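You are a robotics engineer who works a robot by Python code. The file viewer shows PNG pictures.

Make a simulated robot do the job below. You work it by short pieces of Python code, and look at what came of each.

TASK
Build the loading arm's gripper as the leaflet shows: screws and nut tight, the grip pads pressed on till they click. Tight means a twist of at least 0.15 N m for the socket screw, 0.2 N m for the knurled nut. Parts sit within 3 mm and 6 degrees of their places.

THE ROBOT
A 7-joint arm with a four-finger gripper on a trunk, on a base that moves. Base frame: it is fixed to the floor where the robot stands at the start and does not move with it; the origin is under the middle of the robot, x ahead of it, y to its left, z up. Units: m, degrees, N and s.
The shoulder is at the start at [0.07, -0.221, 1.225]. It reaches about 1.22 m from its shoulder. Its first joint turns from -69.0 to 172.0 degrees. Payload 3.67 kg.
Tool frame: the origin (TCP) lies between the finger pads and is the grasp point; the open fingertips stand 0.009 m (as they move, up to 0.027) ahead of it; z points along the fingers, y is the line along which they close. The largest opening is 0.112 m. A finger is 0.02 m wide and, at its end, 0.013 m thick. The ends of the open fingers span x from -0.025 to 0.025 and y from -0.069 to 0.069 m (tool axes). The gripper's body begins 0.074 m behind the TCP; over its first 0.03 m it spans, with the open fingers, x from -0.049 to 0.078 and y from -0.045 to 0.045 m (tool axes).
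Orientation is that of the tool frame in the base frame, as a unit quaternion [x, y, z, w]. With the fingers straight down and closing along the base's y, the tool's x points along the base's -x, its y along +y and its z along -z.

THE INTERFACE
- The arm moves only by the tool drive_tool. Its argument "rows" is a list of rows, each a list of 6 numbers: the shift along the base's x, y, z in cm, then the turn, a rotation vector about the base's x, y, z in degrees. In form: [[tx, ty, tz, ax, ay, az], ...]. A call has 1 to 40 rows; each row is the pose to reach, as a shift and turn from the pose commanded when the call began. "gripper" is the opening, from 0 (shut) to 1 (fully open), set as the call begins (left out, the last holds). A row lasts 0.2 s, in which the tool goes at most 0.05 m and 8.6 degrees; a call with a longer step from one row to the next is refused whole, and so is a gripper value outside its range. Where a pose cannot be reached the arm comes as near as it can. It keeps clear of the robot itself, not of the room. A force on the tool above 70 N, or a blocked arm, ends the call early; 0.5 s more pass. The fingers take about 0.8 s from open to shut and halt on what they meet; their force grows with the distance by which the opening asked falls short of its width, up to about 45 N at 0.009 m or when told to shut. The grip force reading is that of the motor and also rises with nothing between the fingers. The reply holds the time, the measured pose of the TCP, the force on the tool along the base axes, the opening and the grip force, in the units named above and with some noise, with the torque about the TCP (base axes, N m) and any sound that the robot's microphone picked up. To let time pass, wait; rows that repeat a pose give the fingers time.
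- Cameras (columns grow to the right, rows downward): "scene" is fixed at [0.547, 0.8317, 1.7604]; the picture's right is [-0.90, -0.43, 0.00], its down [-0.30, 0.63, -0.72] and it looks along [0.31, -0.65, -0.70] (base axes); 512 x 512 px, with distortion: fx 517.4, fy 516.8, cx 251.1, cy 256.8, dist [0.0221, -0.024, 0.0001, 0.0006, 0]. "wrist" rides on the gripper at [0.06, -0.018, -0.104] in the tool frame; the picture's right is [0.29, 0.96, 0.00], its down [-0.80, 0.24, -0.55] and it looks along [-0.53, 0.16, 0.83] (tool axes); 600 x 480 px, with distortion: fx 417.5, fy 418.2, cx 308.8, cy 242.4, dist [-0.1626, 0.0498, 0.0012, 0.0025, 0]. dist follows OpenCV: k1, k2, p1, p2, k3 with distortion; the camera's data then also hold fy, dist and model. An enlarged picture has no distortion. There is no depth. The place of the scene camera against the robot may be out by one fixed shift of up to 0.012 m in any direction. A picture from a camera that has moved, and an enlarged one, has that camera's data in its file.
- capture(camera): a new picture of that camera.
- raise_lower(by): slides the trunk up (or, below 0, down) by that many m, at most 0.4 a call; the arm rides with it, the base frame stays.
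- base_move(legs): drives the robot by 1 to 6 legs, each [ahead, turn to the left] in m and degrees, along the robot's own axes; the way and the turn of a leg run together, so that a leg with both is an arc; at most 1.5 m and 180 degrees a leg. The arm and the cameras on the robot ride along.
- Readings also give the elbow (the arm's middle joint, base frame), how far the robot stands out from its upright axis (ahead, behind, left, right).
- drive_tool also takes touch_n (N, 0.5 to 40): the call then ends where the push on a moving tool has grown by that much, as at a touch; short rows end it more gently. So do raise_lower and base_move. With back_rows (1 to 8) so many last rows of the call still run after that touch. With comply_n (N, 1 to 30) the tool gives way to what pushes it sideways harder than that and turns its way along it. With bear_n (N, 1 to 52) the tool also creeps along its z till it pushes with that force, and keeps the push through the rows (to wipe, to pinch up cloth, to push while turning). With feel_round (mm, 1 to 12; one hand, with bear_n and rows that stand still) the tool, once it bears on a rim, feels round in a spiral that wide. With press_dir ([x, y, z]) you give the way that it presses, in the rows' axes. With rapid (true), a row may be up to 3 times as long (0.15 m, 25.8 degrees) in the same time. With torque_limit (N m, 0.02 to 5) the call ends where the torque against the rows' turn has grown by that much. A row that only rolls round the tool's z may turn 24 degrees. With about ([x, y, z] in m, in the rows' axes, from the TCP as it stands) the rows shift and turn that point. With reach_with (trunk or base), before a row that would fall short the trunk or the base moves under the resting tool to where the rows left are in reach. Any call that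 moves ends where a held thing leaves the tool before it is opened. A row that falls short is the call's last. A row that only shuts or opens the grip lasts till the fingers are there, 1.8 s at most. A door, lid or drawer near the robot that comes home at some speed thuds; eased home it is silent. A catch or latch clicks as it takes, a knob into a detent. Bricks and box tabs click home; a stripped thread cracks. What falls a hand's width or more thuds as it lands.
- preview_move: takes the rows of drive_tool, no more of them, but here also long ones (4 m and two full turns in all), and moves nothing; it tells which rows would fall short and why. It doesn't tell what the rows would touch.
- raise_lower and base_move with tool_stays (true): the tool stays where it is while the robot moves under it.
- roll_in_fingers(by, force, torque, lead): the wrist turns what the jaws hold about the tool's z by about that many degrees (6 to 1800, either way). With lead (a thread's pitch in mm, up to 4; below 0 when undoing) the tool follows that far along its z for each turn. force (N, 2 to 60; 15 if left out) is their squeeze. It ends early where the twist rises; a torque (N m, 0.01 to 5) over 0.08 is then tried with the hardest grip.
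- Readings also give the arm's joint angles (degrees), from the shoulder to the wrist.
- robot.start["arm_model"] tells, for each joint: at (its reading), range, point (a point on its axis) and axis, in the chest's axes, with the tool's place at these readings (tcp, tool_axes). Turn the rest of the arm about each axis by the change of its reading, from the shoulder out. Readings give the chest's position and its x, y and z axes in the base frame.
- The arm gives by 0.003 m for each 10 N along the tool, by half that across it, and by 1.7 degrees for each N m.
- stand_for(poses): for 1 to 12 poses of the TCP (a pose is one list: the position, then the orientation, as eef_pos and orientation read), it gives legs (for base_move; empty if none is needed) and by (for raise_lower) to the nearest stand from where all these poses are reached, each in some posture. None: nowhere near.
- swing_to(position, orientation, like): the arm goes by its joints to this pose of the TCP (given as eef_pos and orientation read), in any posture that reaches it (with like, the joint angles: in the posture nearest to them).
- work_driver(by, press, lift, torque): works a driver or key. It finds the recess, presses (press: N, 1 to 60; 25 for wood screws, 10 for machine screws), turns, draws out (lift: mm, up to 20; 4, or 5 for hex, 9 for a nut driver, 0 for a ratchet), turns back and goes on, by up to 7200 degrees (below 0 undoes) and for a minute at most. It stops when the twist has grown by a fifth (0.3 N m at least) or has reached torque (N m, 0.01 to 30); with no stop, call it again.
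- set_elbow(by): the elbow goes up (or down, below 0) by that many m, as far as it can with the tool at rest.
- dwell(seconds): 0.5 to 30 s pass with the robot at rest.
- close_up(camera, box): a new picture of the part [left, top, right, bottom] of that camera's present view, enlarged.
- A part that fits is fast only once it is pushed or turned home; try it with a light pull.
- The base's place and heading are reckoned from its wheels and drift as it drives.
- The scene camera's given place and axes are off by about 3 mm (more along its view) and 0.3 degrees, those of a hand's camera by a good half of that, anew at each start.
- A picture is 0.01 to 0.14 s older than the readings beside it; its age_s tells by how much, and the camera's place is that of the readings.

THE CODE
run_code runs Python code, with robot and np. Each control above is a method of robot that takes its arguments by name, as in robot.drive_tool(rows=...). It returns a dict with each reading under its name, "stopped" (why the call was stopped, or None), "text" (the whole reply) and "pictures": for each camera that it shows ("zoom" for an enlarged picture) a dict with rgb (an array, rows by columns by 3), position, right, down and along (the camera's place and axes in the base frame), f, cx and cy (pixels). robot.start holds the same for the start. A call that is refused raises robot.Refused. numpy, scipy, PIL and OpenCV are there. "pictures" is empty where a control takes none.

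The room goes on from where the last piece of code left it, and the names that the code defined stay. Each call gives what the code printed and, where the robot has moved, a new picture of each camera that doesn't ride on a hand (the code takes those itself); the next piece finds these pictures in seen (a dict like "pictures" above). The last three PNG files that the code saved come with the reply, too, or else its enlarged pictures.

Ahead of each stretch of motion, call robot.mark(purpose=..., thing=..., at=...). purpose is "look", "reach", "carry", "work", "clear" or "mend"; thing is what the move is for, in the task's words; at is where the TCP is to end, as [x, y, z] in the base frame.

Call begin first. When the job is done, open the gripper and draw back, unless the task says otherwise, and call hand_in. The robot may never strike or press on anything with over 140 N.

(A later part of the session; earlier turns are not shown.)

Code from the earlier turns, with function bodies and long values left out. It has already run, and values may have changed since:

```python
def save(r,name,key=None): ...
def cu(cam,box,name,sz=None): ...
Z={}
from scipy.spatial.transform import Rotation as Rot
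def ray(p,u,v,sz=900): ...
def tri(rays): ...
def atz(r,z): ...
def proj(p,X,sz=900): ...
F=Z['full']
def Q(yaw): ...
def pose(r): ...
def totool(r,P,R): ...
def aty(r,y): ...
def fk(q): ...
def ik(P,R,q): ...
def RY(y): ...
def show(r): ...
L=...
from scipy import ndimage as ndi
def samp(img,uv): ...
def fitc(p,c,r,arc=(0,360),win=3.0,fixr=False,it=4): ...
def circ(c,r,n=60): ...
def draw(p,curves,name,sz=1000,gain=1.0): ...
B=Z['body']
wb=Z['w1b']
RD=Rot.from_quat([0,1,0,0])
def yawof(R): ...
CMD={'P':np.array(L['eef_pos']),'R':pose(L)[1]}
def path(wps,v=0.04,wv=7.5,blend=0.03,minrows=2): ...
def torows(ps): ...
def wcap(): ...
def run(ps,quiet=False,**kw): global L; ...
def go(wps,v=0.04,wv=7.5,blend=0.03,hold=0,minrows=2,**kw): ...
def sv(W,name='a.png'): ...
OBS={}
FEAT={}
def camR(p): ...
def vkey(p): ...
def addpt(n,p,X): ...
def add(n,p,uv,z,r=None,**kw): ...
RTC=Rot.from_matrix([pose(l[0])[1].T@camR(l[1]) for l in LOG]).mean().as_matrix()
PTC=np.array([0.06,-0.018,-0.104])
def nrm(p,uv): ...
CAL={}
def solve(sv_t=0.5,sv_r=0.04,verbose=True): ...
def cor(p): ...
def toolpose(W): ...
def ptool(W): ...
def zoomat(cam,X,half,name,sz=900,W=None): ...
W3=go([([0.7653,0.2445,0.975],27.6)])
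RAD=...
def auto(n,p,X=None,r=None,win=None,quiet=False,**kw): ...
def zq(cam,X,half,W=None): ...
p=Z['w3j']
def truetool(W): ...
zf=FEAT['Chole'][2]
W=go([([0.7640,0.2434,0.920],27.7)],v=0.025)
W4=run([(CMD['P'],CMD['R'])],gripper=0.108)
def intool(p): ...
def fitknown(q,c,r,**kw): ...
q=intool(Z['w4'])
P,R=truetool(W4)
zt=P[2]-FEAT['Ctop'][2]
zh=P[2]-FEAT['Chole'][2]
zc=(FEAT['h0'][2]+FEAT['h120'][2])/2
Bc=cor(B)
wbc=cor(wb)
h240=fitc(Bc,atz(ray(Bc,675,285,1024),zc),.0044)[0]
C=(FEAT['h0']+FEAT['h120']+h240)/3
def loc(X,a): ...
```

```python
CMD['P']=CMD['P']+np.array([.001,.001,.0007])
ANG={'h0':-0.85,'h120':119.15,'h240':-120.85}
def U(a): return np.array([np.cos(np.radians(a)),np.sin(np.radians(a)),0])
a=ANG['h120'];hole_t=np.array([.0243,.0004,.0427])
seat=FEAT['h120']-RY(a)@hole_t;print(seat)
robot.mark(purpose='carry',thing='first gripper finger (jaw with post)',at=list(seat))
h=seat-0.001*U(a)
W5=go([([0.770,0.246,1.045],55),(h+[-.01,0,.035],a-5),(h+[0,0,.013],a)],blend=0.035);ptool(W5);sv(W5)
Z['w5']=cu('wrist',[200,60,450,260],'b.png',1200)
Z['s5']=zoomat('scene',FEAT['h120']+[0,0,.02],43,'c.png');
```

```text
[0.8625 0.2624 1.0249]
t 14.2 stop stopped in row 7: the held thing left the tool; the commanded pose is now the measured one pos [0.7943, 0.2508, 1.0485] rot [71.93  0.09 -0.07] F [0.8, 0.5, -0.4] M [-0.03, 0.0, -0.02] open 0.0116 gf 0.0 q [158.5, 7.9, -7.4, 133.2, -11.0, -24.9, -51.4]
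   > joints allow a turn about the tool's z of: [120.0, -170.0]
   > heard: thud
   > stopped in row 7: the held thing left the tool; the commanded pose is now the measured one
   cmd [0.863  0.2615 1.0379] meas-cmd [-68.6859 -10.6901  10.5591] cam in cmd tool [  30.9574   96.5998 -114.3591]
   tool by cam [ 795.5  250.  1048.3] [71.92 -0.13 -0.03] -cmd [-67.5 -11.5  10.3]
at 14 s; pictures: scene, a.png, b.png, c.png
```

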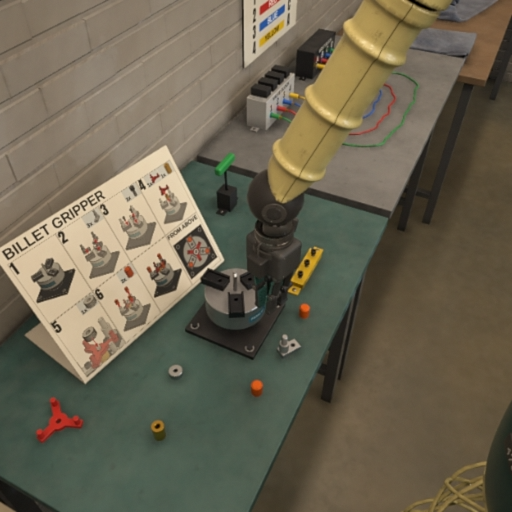

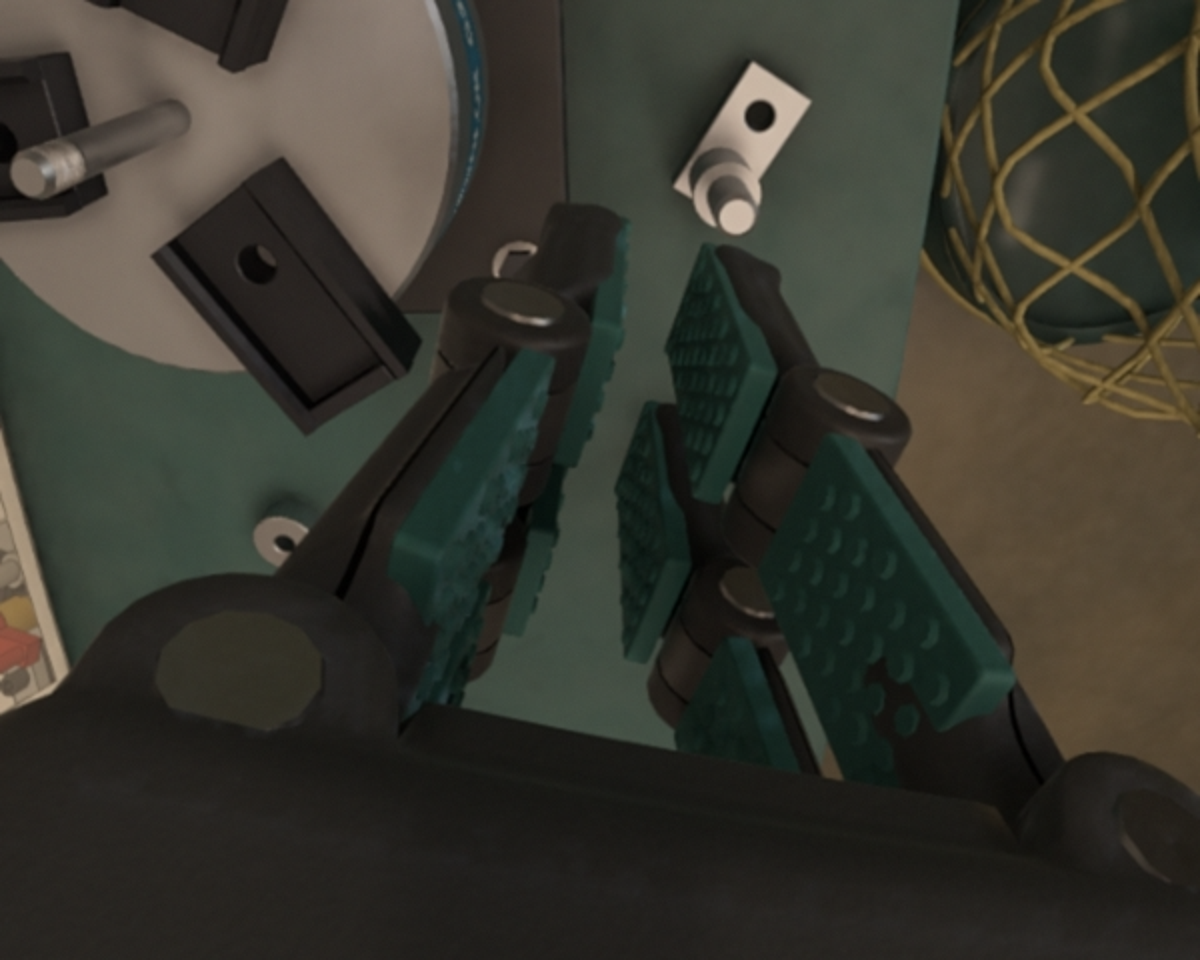

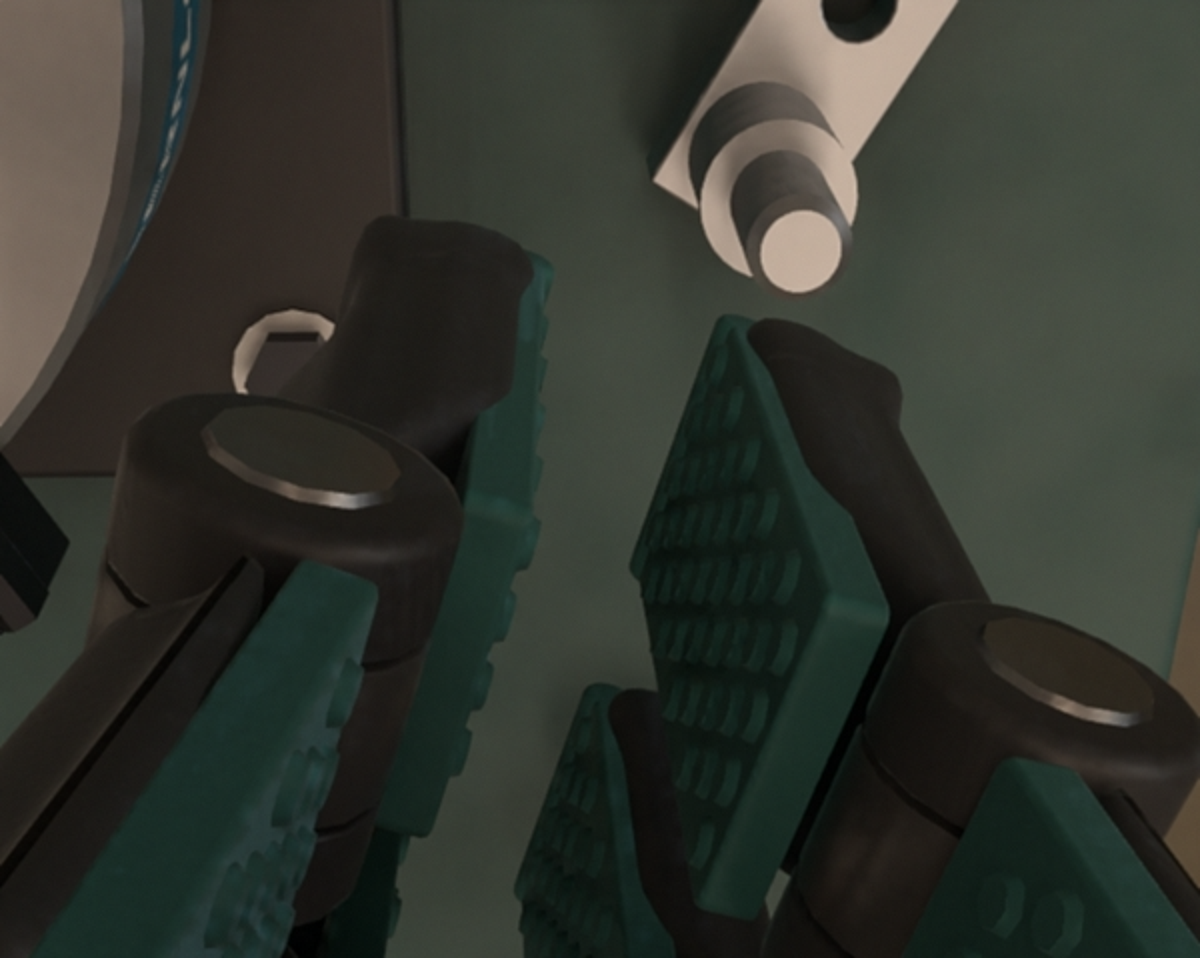

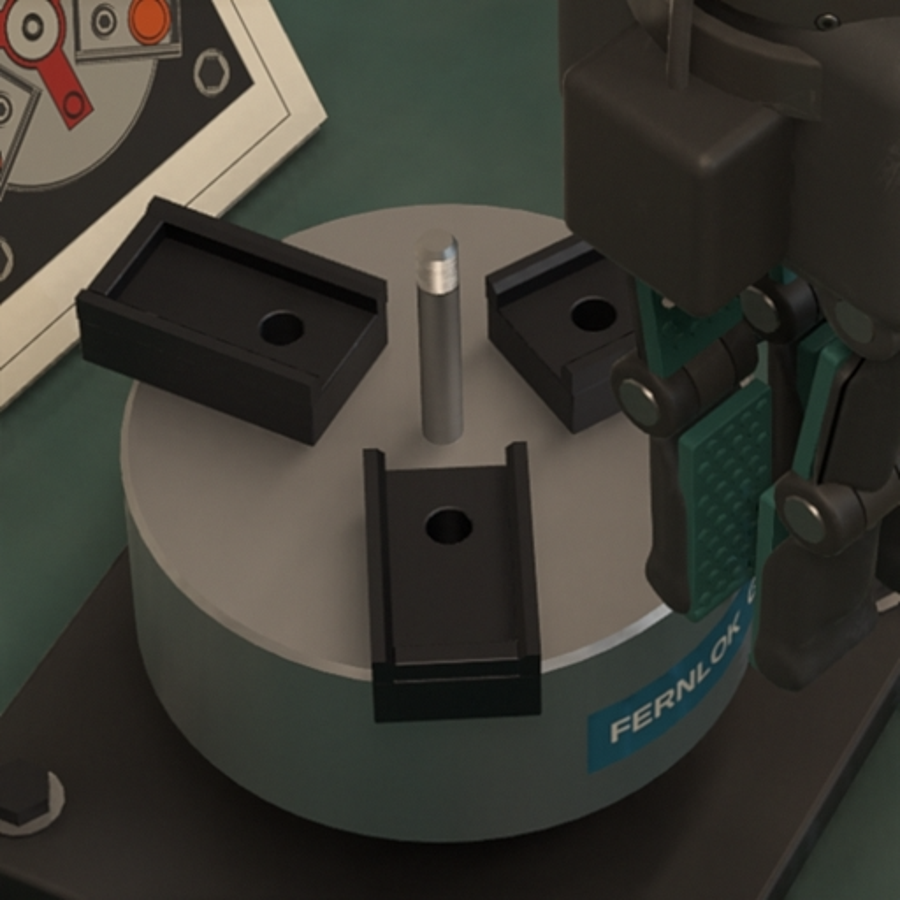

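```python
def resync(W):
    P,R=truetool(W);CMD['P']=(P+np.array(L['eef_pos']))/2;CMD['R']=Rot.from_matrix([R,pose(L)[1]]).mean().as_matrix()
resync(W5)
def atx(r,x): return r[0]+r[1]*(x-r[0][0])/r[1][0]
for n,uvs in(('w4',[(757,325),(877,615),(513,250),(472,492)]),('w5',[(722,316),(828,602),(552,262),(530,512)])):
    q=intool(Z[n]);print(n,[ (atx(ray(q,*uv,1200),.0248)*1000).round(1) for uv in uvs])
q=intool(W3);print([ (atx(ray(q,*uv,1200),.0248)*1000).round(1) for uv in [(800,274),(884,402),(529,190),(476,285)]])
for n,uvs in(('w4',[(675,550),(745,910),(378,818)]),('w5',[(630,572),(697,908),(428,836)])):
    q=intool(Z[n]);print(n,[ (atx(ray(q,*uv,1200),.0052)*1000).round(1) for uv in uvs])
print('rear',[(atx(ray(intool(W4),*uv,1200),x)*1000).round(1) for uv,x in[((686,567),-.005),((642,660),-.025)]],[(atx(ray(intool(W5),*uv,1200),x)*1000).round(1) for uv,x in[((667,563),-.005),((625,658),-.025)]])
Z['w5j']=cu('wrist',[310,20,440,124],'a.png',1200)
Z['w5b']=cu('wrist',[0,20,250,220],'b.png',1200)
Z['s5j']=zoomat('scene',FEAT['Ctop']-[0,0,.02],43,'c.png');
```

```text
w4 [array([24.8,  8.5, 25.8]), array([ 24.8,  10. , -18.7]), array([24.8, -9. , 25.9]), array([ 24.8, -10.9, -17.7])]
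w5 [array([24.8,  5.9, 25.4]), array([ 24.8,   7.4, -18.9]), array([24.8, -6.3, 25.9]), array([ 24.8,  -8. , -18.1])]
[array([24.8, 22.5, 25.2]), array([ 24.8,  24.7, -17.9]), array([ 24.8, -22.9,  26.8]), array([ 24.8, -24.7, -17.5])]
w4 [array([ 5.2,  9.8, 31.2]), array([  5.2,  10.5, -17.1]), array([  5.2, -10.6, -17.2])]
w5 [array([ 5.2,  5.8, 24.7]), array([  5.2,   7.6, -18.1]), array([  5.2,  -7.8, -17.7])]
rear [array([ -5. ,  10. , -18.8]), array([-25. ,  10.3, -16.9])] [array([ -5. ,   7.4, -18.9]), array([-25. ,   7.7, -17.2])]
at 14 s; pictures: a.png, b.png, c.png
```

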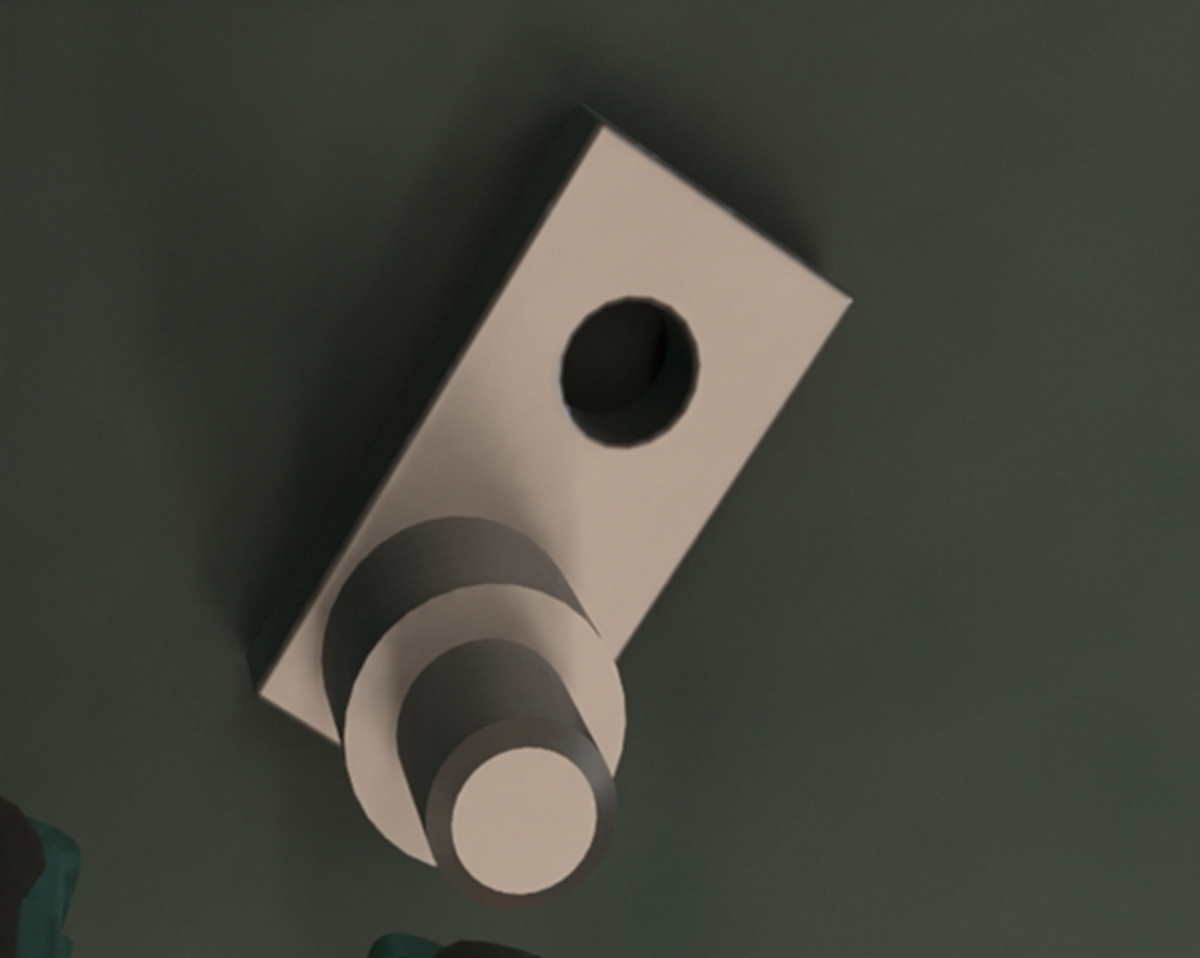

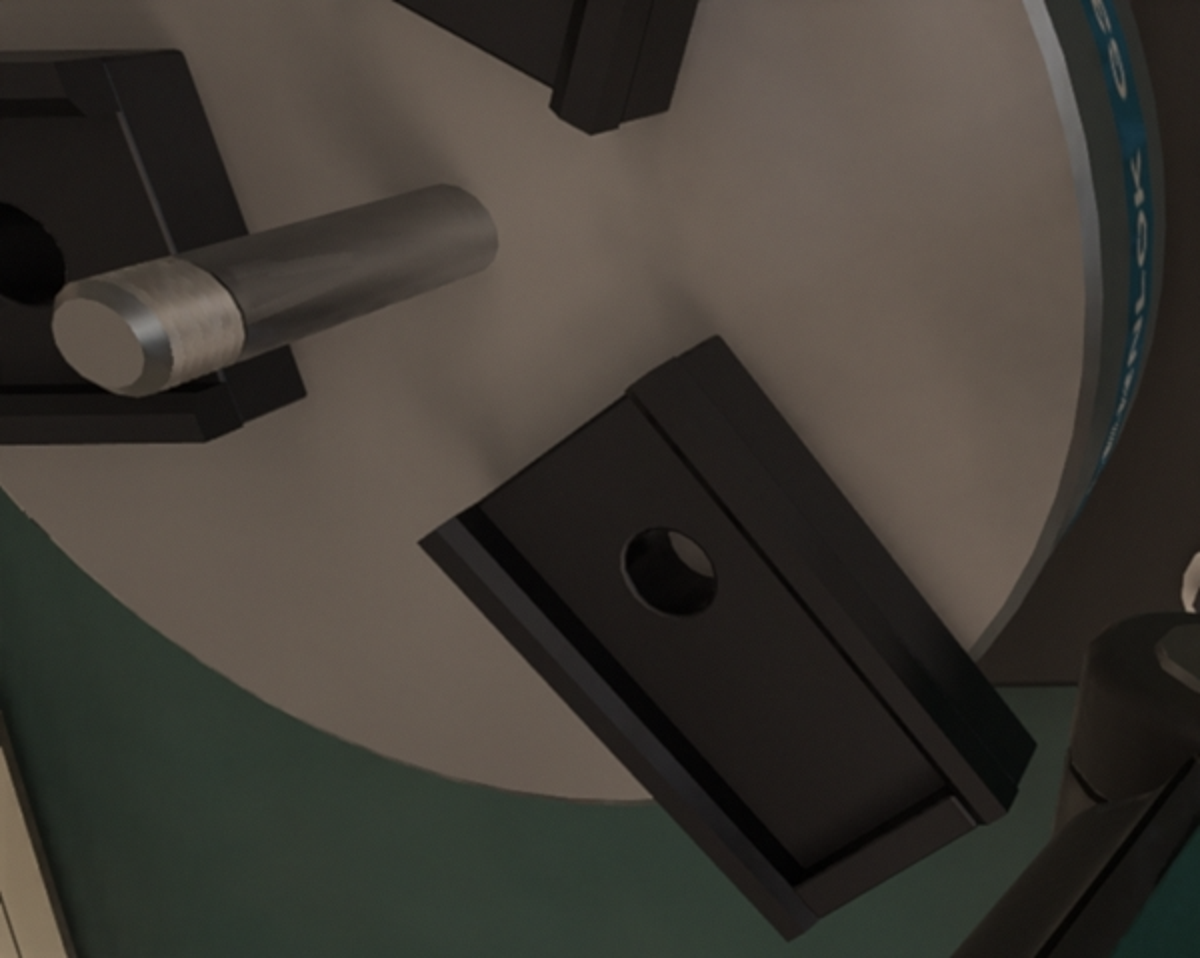

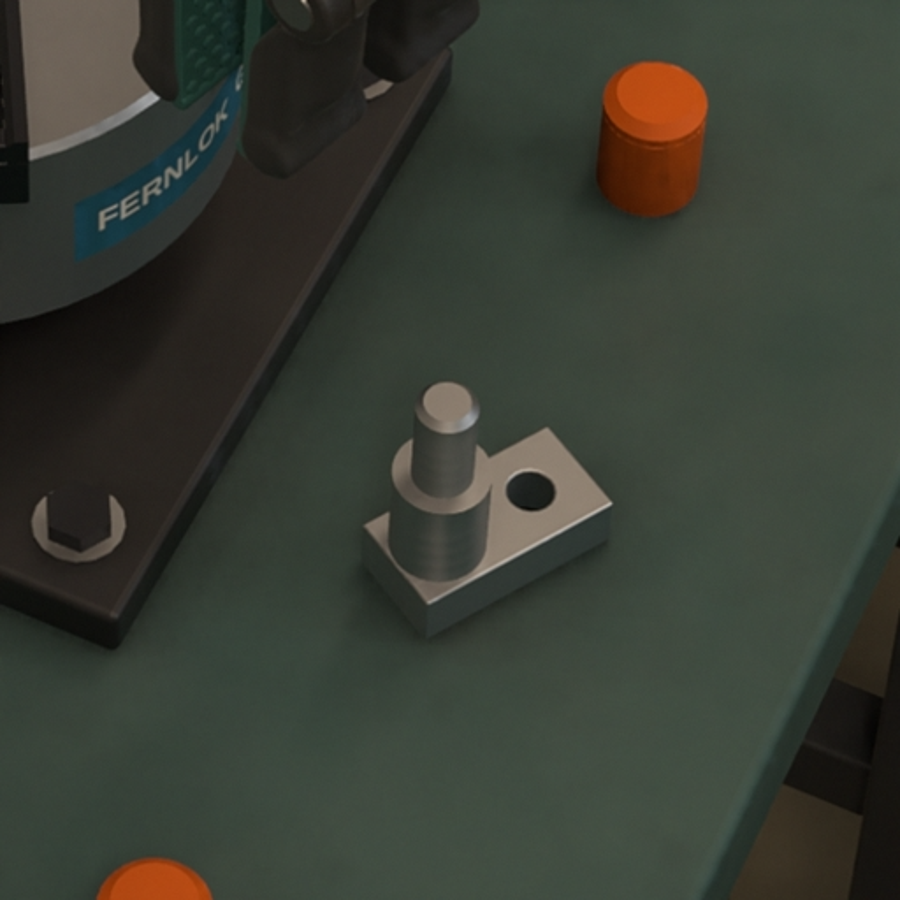

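```python
add('C2top',Z['w5j'],(524,820,1200),.9338,.00455);add('C2hole',Z['w5j'],(630,371,1200),.8893,.0049)
add('C2top',Z['s5j'],(447,402,900),.9393,.00455,win=1.5);add('C2hole',Z['s5j'],(531,489,900),.8948,.0049)
add('stud',Z['w5b'],(98,344,1200),1.0226,.003);add('h120',Z['w5b'],(668,571,1200),.9822,.0044)
auto('stud',B)
solve(sv_t=0.7)
def jawyaw(p,top,hole):
    """refine yaw from the foot's long top edges"""
    q=cor(p);d=top-hole;a=np.degrees(np.arctan2(d[1],d[0]));return a
print(jawyaw(Z['w5j'],FEAT['C2top'],FEAT['C2hole']))
q=cor(Z['s5j']);t=atz(ray(q,428,601),FEAT['C2hole'][2]);o,d=ray(q,427,637);k=np.dot(t[:2]-o[:2],d[:2])/np.dot(d[:2],d[:2]);print('foot thick',t[2]-(o+k*d)[2])
```

```text
C2top [0.764  0.2487 0.9338] d 9.08 e 0.01 moved 0.08
C2hole [0.7523 0.23   0.8893] d 9.79 e 0.03 moved 0.11
C2top [0.757  0.2423 0.9393] d 9.15 e 0.02 moved 0.13
C2hole [0.7452 0.2233 0.8948] d 9.48 e 0.04 moved 0.52
stud [0.8911 0.211  1.0226] d 6.06 e 0.02 moved 0.05
h120 [0.8734 0.2414 0.9822] d 8.8 e 0.04 moved 0.22
stud [ 0.53 -0.82  0.  ] d 6.04 e 0.059
scene [ 8.116   1.5137 -6.0594 -0.176  -0.05    0.1464] mount(tool) [-0.2648 -0.9753 -0.6722] [-0.081   0.0022 -0.0478] pads [ 0.0229  0.0279 -0.104  -0.0703] rms 0.023485500938496332 0.130010875921793
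[[ 0.2  -0.02 -0.18  0.   -0.02  0.01]
 [-0.39  0.52  0.64 -0.01  0.03 -0.02]
 [ 0.61  0.1  -0.39 -0.   -0.01  0.  ]
 [-0.46 -0.62 -0.01  0.    0.    0.01]]
stud [ 891.5  210.4 1023.6] [0.6 0.5 1. ] 3 0.05
h0 [926.6 210.2 982.6] [0.6 0.6 1.1] 2 0.01
h120 [874.3 241.3 982.2] [0.6 0.5 1.1] 3 0.05
nut [935.4 386.1 891.6] [0.8 0.9 1.3] 3 0.06
sleeve [895.3 506.8 911.7] [0.8 1.2 1.3] 2 0.02
sp1 [1100.7  542.3  902.6] [1.2 1.4 1.4] 2 0.02
sp2 [1039.1  553.4  902.3] [1.1 1.4 1.4] 2 0.01
sp3 [1079.4  601.2  902.5] [1.2 1.5 1.5] 2 0.02
pad1 [776.1 352.6 904.5] [0.6 0.8 1.3] 2 0.02
Ctop [764.1 243.8 933.7] [0.5 0.5 1.2] 3 0.03
Chole [744.4 233.6 889.2] [0.6 0.6 1.3] 3 0.05
wNL [828.5 275.7 891.3] [0.6 0.6 1.2] 4 0.05
wNR [826.4 147.1 891.6] [0.6 0.6 1.3] 3 0.02
wFL [957.1 273.8 891.9] [0.8 0.7 1.3] 2 0.01
C2top [764.5 248.5 933.7] [0.5 0.6 1.2] 2 0.01
C2hole [752.8 229.8 889.2] [0.6 0.6 1.2] 2 0.01
57.97401437196602
foot thick 0.011873773800217369
at 14 s; pictures: none, as the robot has not moved
```

```python
T=0.8772
resync(W5)
g=(FEAT['C2top']+FEAT['C2hole'])/2;g[2]=T+.0053+.0262
robot.mark(purpose='mend',thing='first gripper finger, which slipped out',at=list(g))
W=go([(g+[0,0,.06],58),(g,58)],v=0.033,gripper=0.36,blend=.02);ptool(W)
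def jawinhand(name='b.png',zt=None,x0=-.011):
    p=robot.close_up(camera='wrist',box=[200,90,450,290])['pictures']['zoom'];q=intool(p)
    zh=zt+.0445
    t,r1,e1=fitc(q,[x0,0,zt],.00455,win=14,fixr=True);t,r1,e1=fitc(q,t,.00455)
    h,r2,e2=fitc(q,[x0+.022,0,zh],.0049,win=14,fixr=True);h,r2,e2=fitc(q,h,.0049)
    print('top',t*1000,round(r1*2000,2),round(e1,2),'hole',h*1000,round(r2*2000,2),round(e2,2),'yaw',np.degrees(np.arctan2(*(h-t)[1::-1])))
    draw(q,[circ(t,r1),circ(h,r2)],name,1200);return t,h,p
P,R=truetool(W);t,h,p=jawinhand(zt=P[2]-.9337)
```

```text
t 15.9 stop None pos [0.7569, 0.2395, 0.9074] rot [58.05  0.36 -0.07] F [0.5, -0.5, 0.7] M [-0.04, -0.05, -0.02] open 0.0407 gf 0.0 q [141.5, 7.3, -8.2, 136.9, -6.1, -4.3, -42.8]
   > joints allow a turn about the tool's z of: [250.0, -200.0]
   cmd [0.7586 0.2391 0.9087] meas-cmd [-1.7125  0.3558 -1.3   ] cam in cmd tool [  60.5929  -18.0377 -103.6   ]
   tool by cam [757.8 238.7 908.3] [58.05  0.25  0.04] -cmd [-0.8 -0.4 -0.4]
top [ -9.8155  -1.4477 -25.4229] 9.38 0.05 hole [10.4046  0.2954 19.0771] 9.86 0.03 yaw 4.927023450597899
at 16 s; pictures: scene, b.png
```

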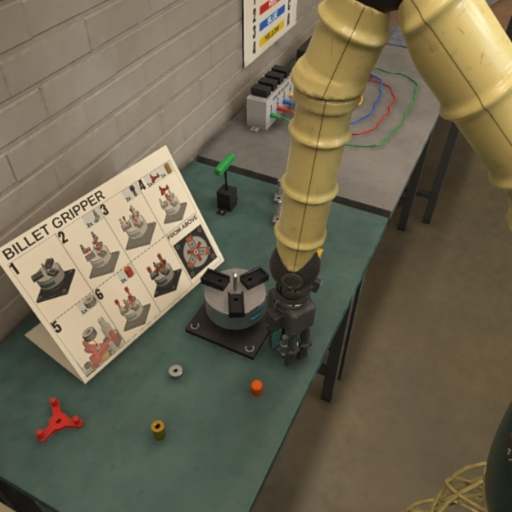

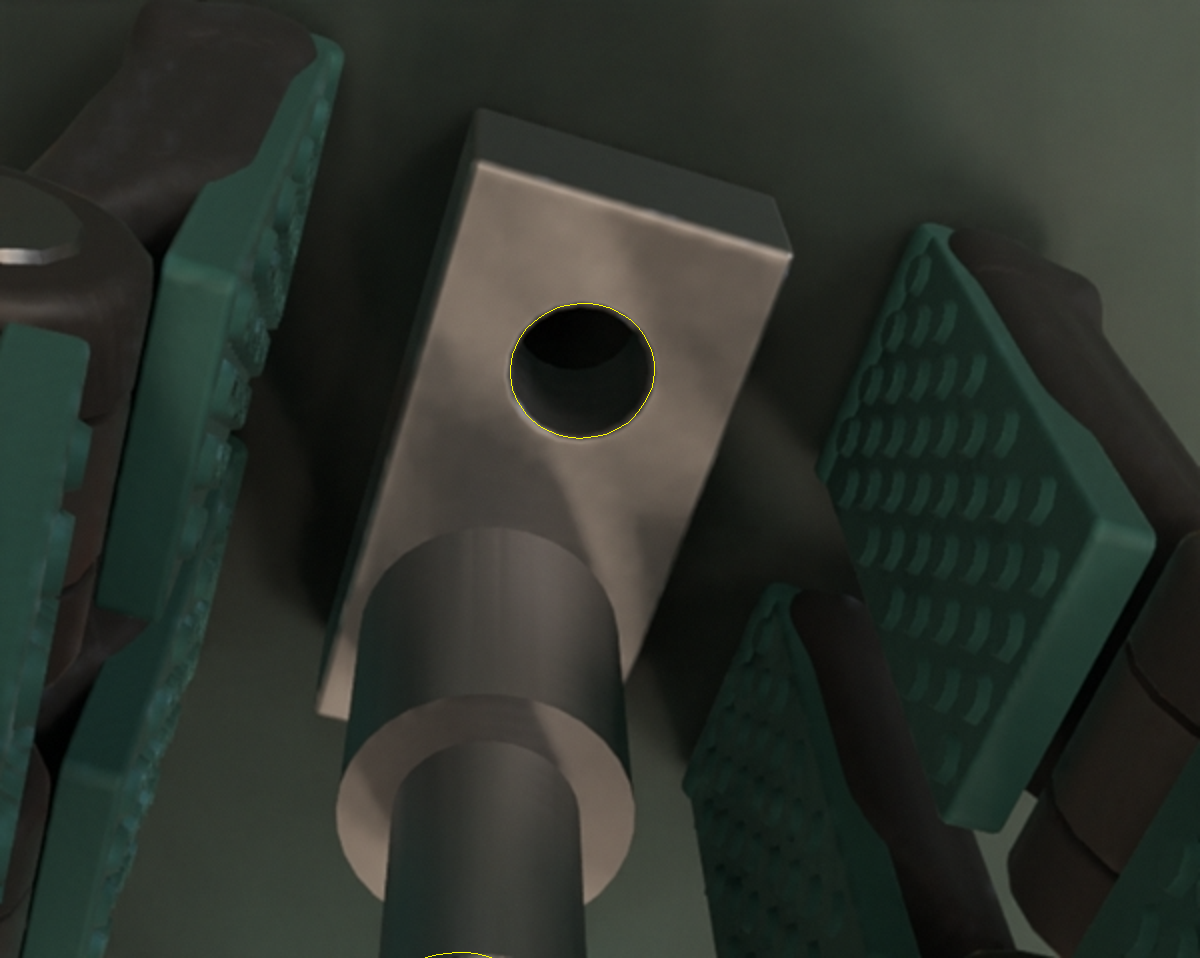

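```python
def jawinhand(name='b.png',zt=None,x0=-.0113):
    p=robot.close_up(camera='wrist',box=[170,100,470,340])['pictures']['zoom'];q=intool(p)
    zh=zt+.0445
    t,r1,e1=fitc(q,[x0,0,zt],.00455,win=8,fixr=True);t,r1,e1=fitc(q,t,.00455)
    h,r2,e2=fitc(q,[x0+.022,0,zh],.0049,win=12,fixr=True);h,r2,e2=fitc(q,h,.0049)
    print('top',t*1000,round(r1*2000,2),round(e1,2),'hole',h*1000,round(r2*2000,2),round(e2,2),'yaw',np.degrees(np.arctan2(*(h-t)[1::-1])))
    draw(q,[circ(t,r1),circ(h,r2)],name,1200);return t,h,p
def grip(v,**kw): return run([(CMD['P'],CMD['R'])],gripper=v,**kw)
zt=P[2]-.9337
W=grip(0);t,h,p=jawinhand('a.png',zt)
robot.mark(purpose='carry',thing='first gripper finger (jaw with post)',at=[0.869,0.2506,1.0135])
W=go([(CMD['P']+[0,0,.02],None)]);t,h,p=jawinhand('b.png',zt)
```

```text
t 16.4 stop None pos [0.759, 0.2405, 0.9067] rot [58.05  0.36 -0.07] F [0.2, -0.7, -0.2] M [0.0, 0.04, -0.02] open 0.0224 gf 44.7 q [141.5, 7.4, -8.2, 136.8, -6.1, -4.4, -42.8]
   > mean force: [-0.21, -0.06, 0.39]
   > joints allow a turn about the tool's z of: [250.0, -200.0]
   cmd [0.7586 0.2391 0.9087] meas-cmd [ 0.3875  1.3558 -2.    ] cam in cmd tool [  58.3458  -18.9919 -105.    ]
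top [-12.2731   1.1674 -25.4229] 9.25 0.03 hole [10.6427  0.4484 19.0771] 9.74 0.05 yaw -1.7970631174254417
t 17.2 stop None pos [0.7583, 0.2402, 0.9275] rot [58.05  0.36 -0.07] F [-0.6, 0.4, -0.3] M [-0.03, 0.0, -0.02] open 0.0224 gf 45.0 q [144.5, 7.0, -8.3, 137.5, -6.1, -6.7, -42.6]
   > joints allow a turn about the tool's z of: [200.0, -200.0]
   cmd [0.7586 0.2391 0.9287] meas-cmd [-0.3125  1.0558 -1.2   ] cam in cmd tool [  59.0452  -17.3065 -103.8   ]
top [-12.2823   1.2006 -25.4229] 9.26 0.03 hole [10.6877  0.4621 19.0771] 9.87 0.03 yaw -1.841516812157187
at 17 s; pictures: scene, a.png, b.png
```

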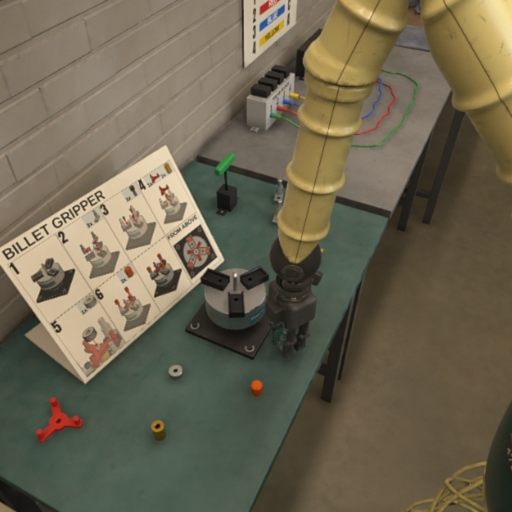

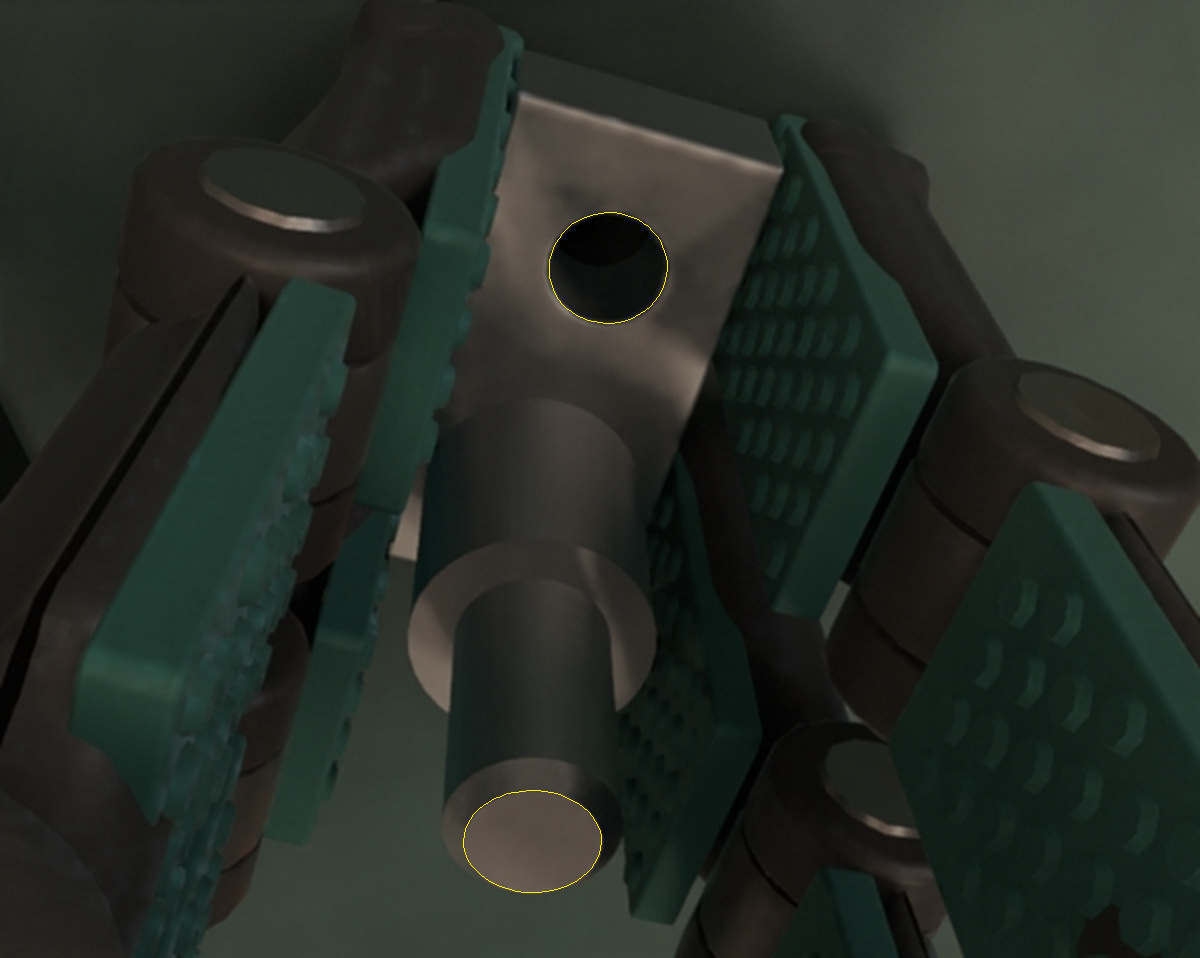

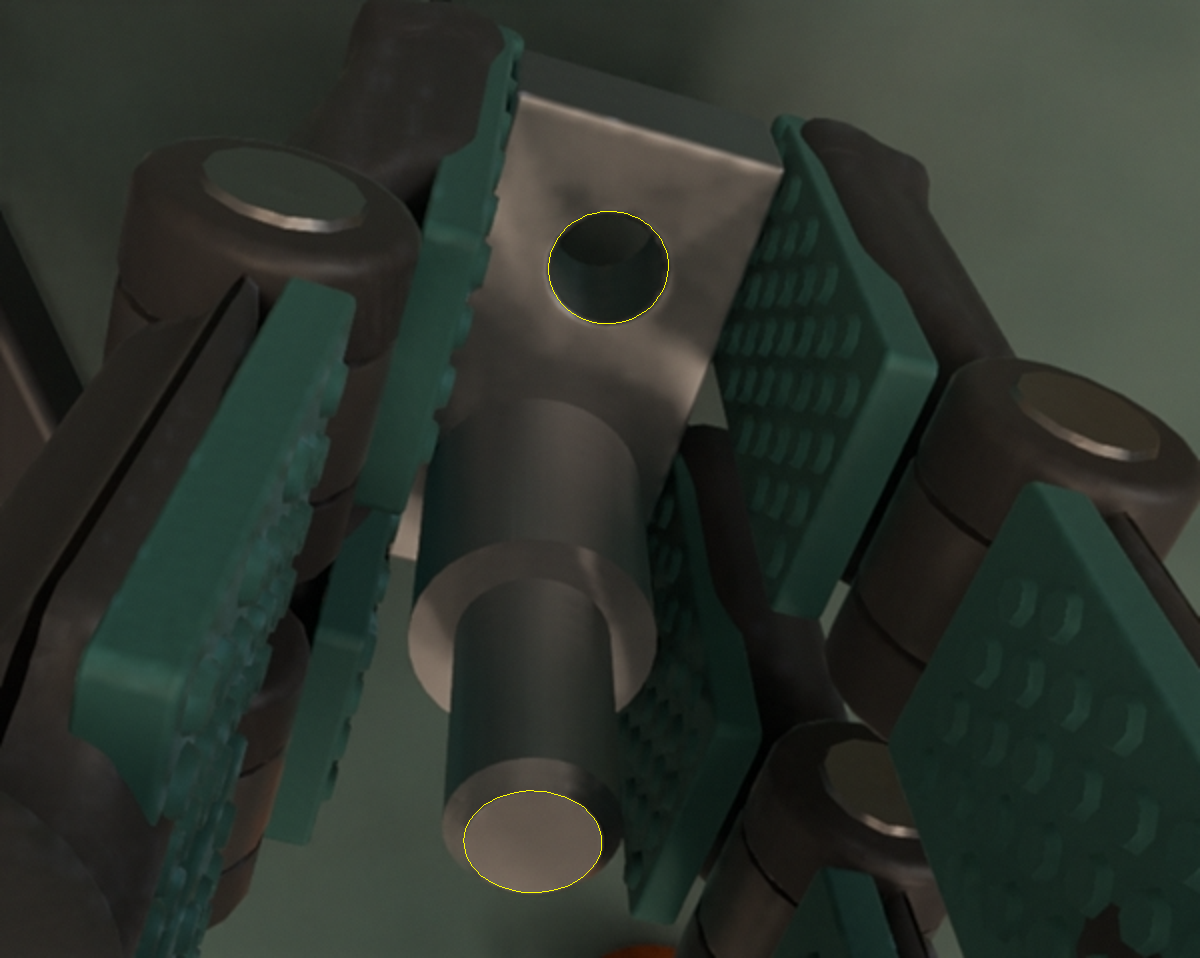

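```python
zt=-.0266
a=ANG['h120'];hole_t=np.array([.0112,.00025,.0299])
seat=FEAT['h120']-RY(a)@hole_t;print(seat)
h=seat-0.0008*U(a)
W=go([([0.764,0.241,1.035],75),(h+[-.012,0,.035],a-4),(h+[0,0,.014],a)],blend=0.035,v=.035);ptool(W);sv(W)
t,hh,p=jawinhand('b.png',zt)
Z['s6']=zoomat('scene',FEAT['h120']+[0,0,.0],43,'c.png');
```

```text
[0.8691 0.2512 1.0121]
t 20.0 stop None pos [0.8687, 0.2525, 1.0267] rot [118.92  -0.17   0.3 ] F [0.8, -0.2, -0.4] M [0.0, -0.03, -0.01] open 0.0221 gf 45.5 q [152.6, 19.3, -1.9, 123.9, -32.5, -30.7, -80.9]
   > joints allow a turn about the tool's z of: [180.0, -120.0]
   cmd [0.8695 0.2505 1.0261] meas-cmd [-0.7681  2.0159  0.5919] cam in cmd tool [  59.1811  -16.8375 -105.4919]
   tool by cam [ 868.9  251.4 1027.6] [118.87  -0.33   0.3 ] -cmd [-0.6  0.9  1.5]
top [-11.2292   0.8809 -26.6   ] 9.14 0.02 hole [10.989   0.2673 17.9   ] 9.77 0.02 yaw -1.5818412445536878
at 20 s; pictures: scene, a.png, b.png, c.png
```

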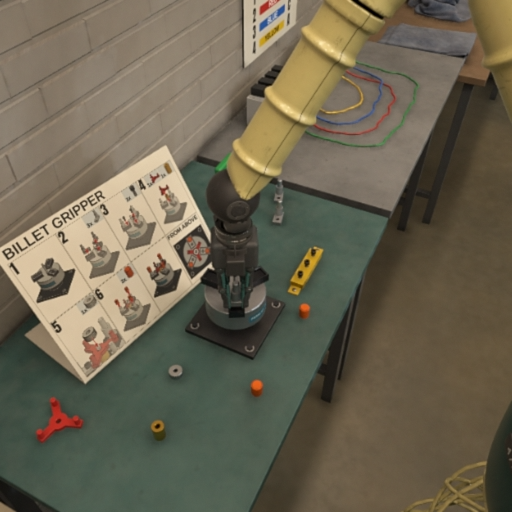

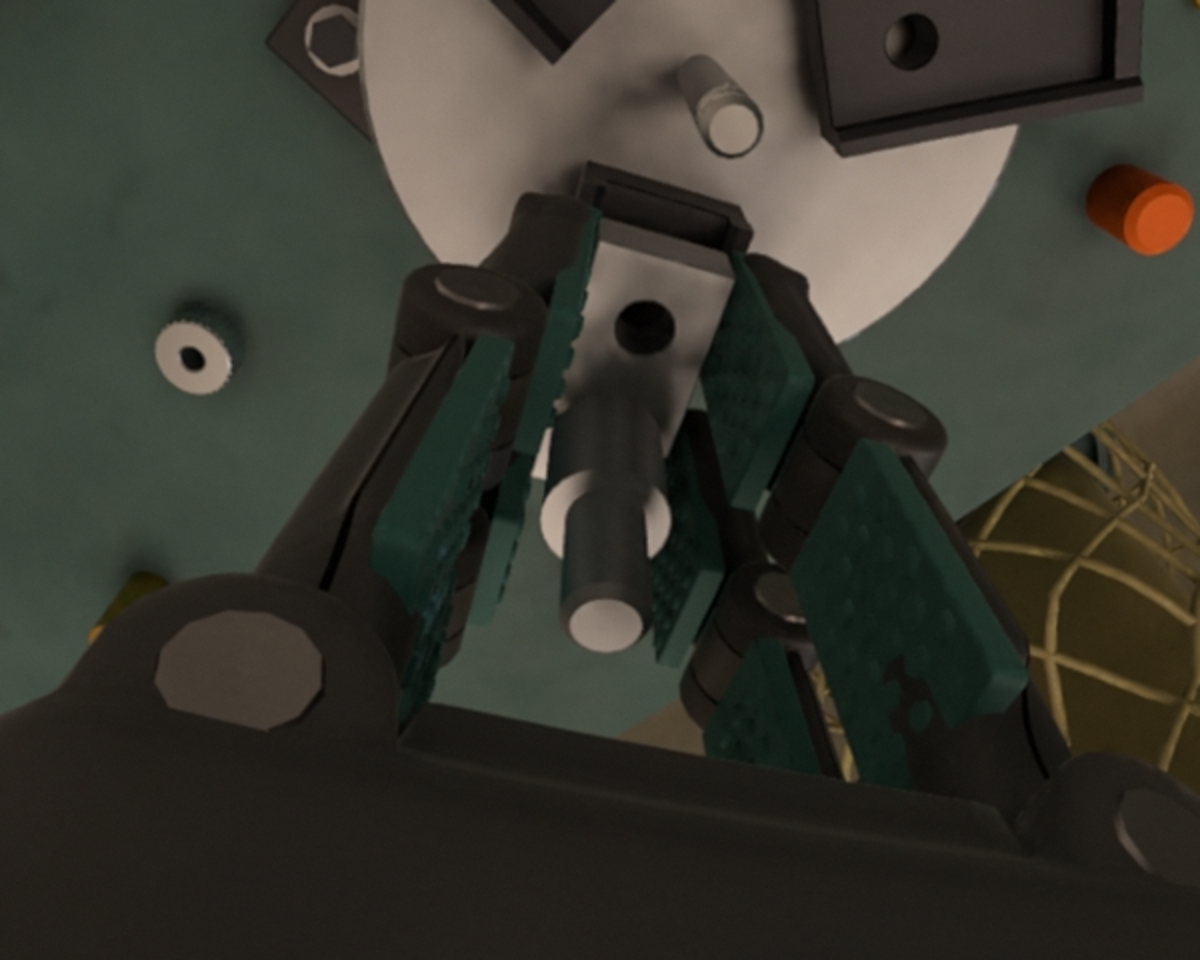

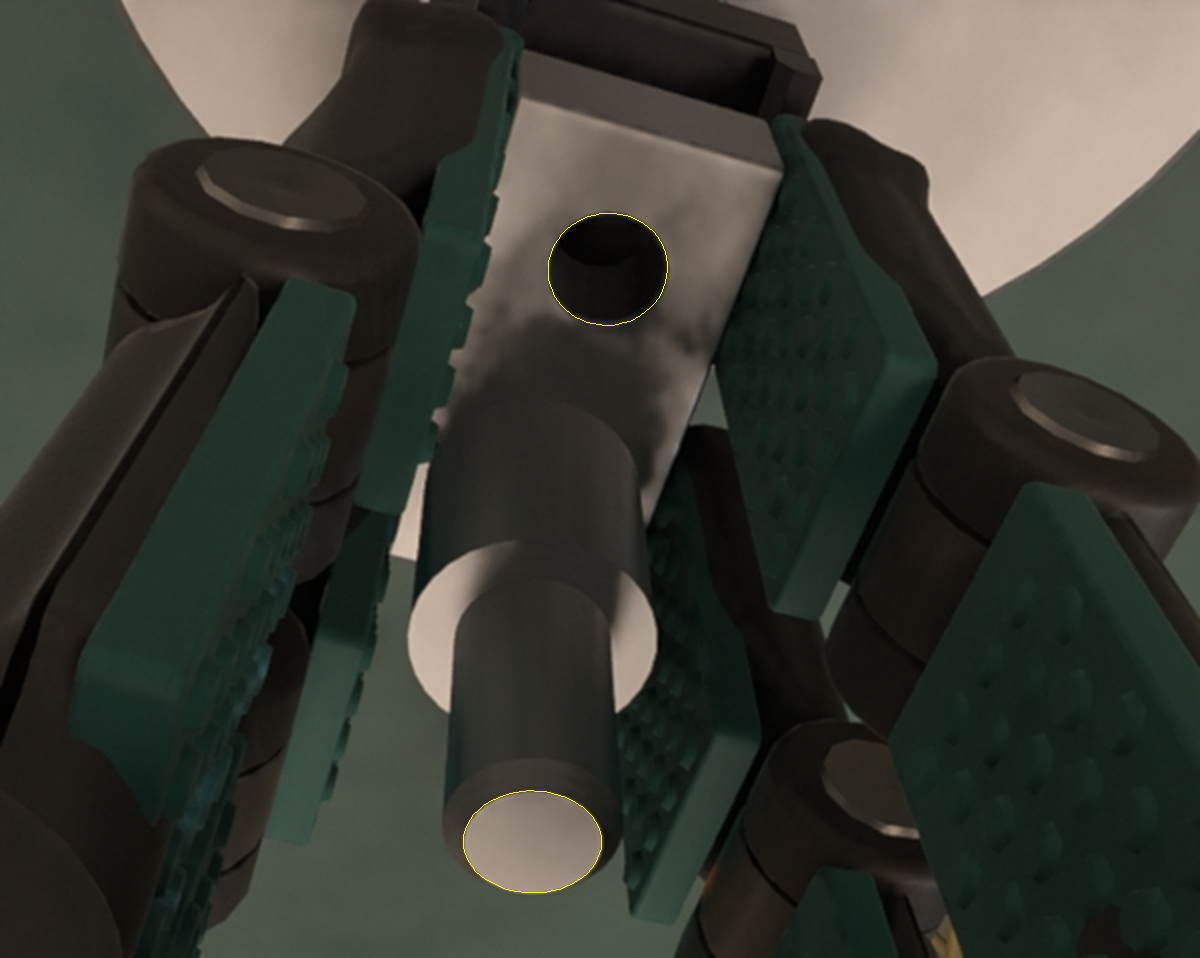

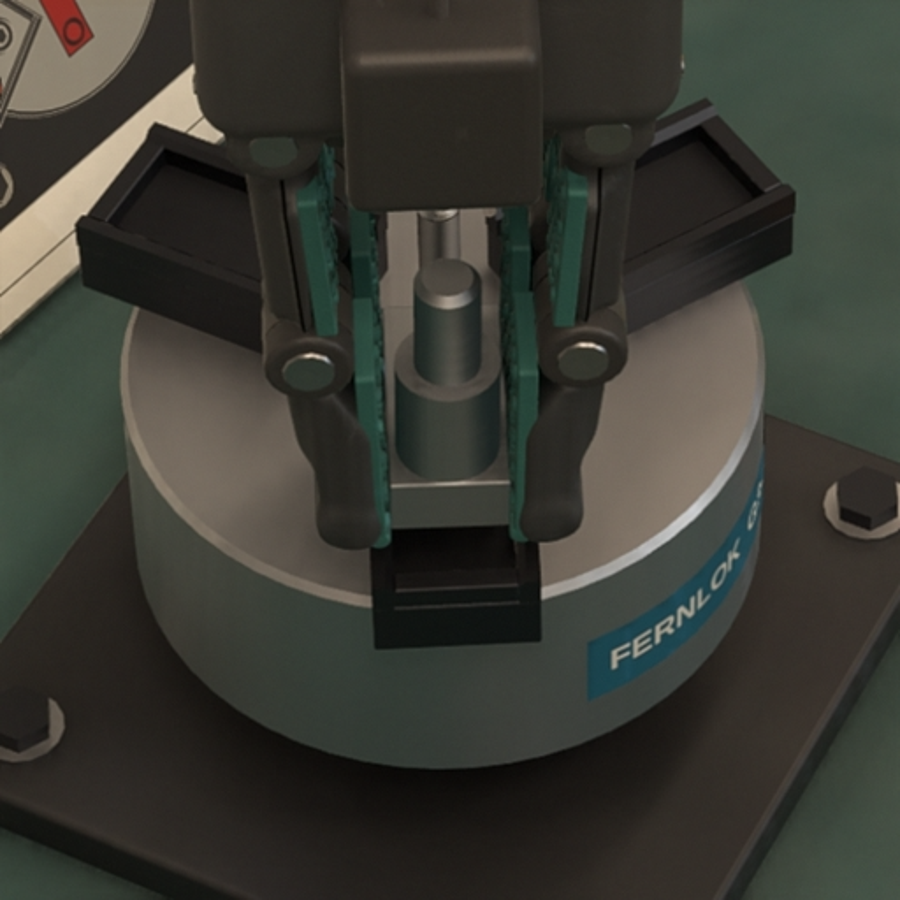

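```python
def track(q,X,r,rng_mm=2.5,arc=(0,360)):
    """coarse search for a circle then fine fit"""
    img=ndi.gaussian_filter(q['rgb'].astype(float),(0.8,0.8,0))
    th=np.radians(np.linspace(*arc,48,endpoint=False));e=np.c_[np.cos(th),np.sin(th),0*th]
    uv=proj(q,X+r*e,None);t=proj(q,X+r*(e+1e-3*np.c_[-e[:,1],e[:,0],0*th]),None)-uv;n=np.c_[t[:,1],-t[:,0]];n/=np.linalg.norm(n,axis=1)[:,None]
    sc=q['f']/np.linalg.norm(X-q['position'])/1000;m=int(rng_mm*sc)+1
    d=np.array([(i,j) for i in range(-m,m+1) for j in range(-m,m+1)],float)
    Uv=uv[None]+d[:,None];g=np.linalg.norm(samp(img,Uv+n)-samp(img,Uv-n),axis=-1)
    b=d[np.sqrt(g).mean(1).argmax()]
    X1=atz(ray(q,*(proj(q,X,None)[0]+b),None),X[2])
    return fitc(q,X1,r,arc=arc,win=2)
def survey(names,cam='wrist',W=None,rng_mm=2.5):
    if cam=='wrist': W=W or wcap()
    for n in names:
        X=FEAT[n];r=RAD[n]
        if cam=='wrist':
            u,v=proj(cor(W),X,None)[0]
            if not(5<u<595 and 5<v<400): print(n,'out of view');continue
            half=max(50,2.6*r*417/np.linalg.norm(X-W['position']))
        else: half=43
        p=zq(cam,X,half,W);q=cor(p);c,rr,e=track(q,X,r,rng_mm)
        good=e<0.09 and abs(rr-r)<0.0003
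        print(n,((c-X)*1000).round(2),'d',round(rr*2000,2),'e',round(e,3),'' if good else 'REJECTED')
        if good:
            cc=np.array([q['right'],q['down'],q['along']])@(c-q['position']); OBS[(vkey(p),n)]=cc[:2]/cc[2]
auto('h240',B)
FEAT['pad2']=atz(ray(cor(F),609,614,1024),FEAT['pad1'][2]);survey(['pad2'],'scene',rng_mm=3)
q=cor(F);o=OBS[('S','pad2')];FEAT['pad2']=atz((q['position'],o[0]*q['right']+o[1]*q['down']+q['along']),FEAT['pad1'][2])
survey(['stud','h240','nut','pad2'])
solve(sv_t=0.9,sv_r=0.1)
def report(W):
    P,R=truetool(W);print('true tool',(P*1000).round(2),(Rot.from_matrix(R)*RD.inv()).as_euler('zyx',degrees=True).round(2),'-cmd',((P-CMD['P'])*1000).round(2));return P,R
P,R=report(W);C=(FEAT['h0']+FEAT['h120']+FEAT['h240'])/3
print('hole',loc(P+R@hh,a),'top',loc(P+R@t,a),'h120',loc(FEAT['h120'],a),loc(FEAT['h0'],-.85),loc(FEAT['h240'],-120.85))
q=cor(Z['s6']);print('top by scene',loc(track(q,P+R@t,.00455)[0],a))
zf=(P+R@hh)[2]
print([loc(atz(ray(q,*uv),z),a) for uv,z in[((392,485),zf),((509,481),zf),((394,529),zf-.012),((507,525),zf-.012),((375,648),C[2]-.012),((541,640),C[2]-.012)]])
```

```text
h240 [0.26 0.38 0.  ] d 8.75 e 0.047
pad2 [-1.01 -0.48 -0.  ] d 16.77 e 0.046 REJECTED
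Traceback (most recent call last):
  File "code30", line 29, in <module>
    q=cor(F);o=OBS[('S','pad2')];FEAT['pad2']=atz((q['position'],o[0]*q['right']+o[1]*q['down']+q['along']),FEAT['pad1'][2])
               ~~~^^^^^^^^^^^^^^
KeyError: ('S', 'pad2')
at 20 s; pictures: 091_zoom.png
```

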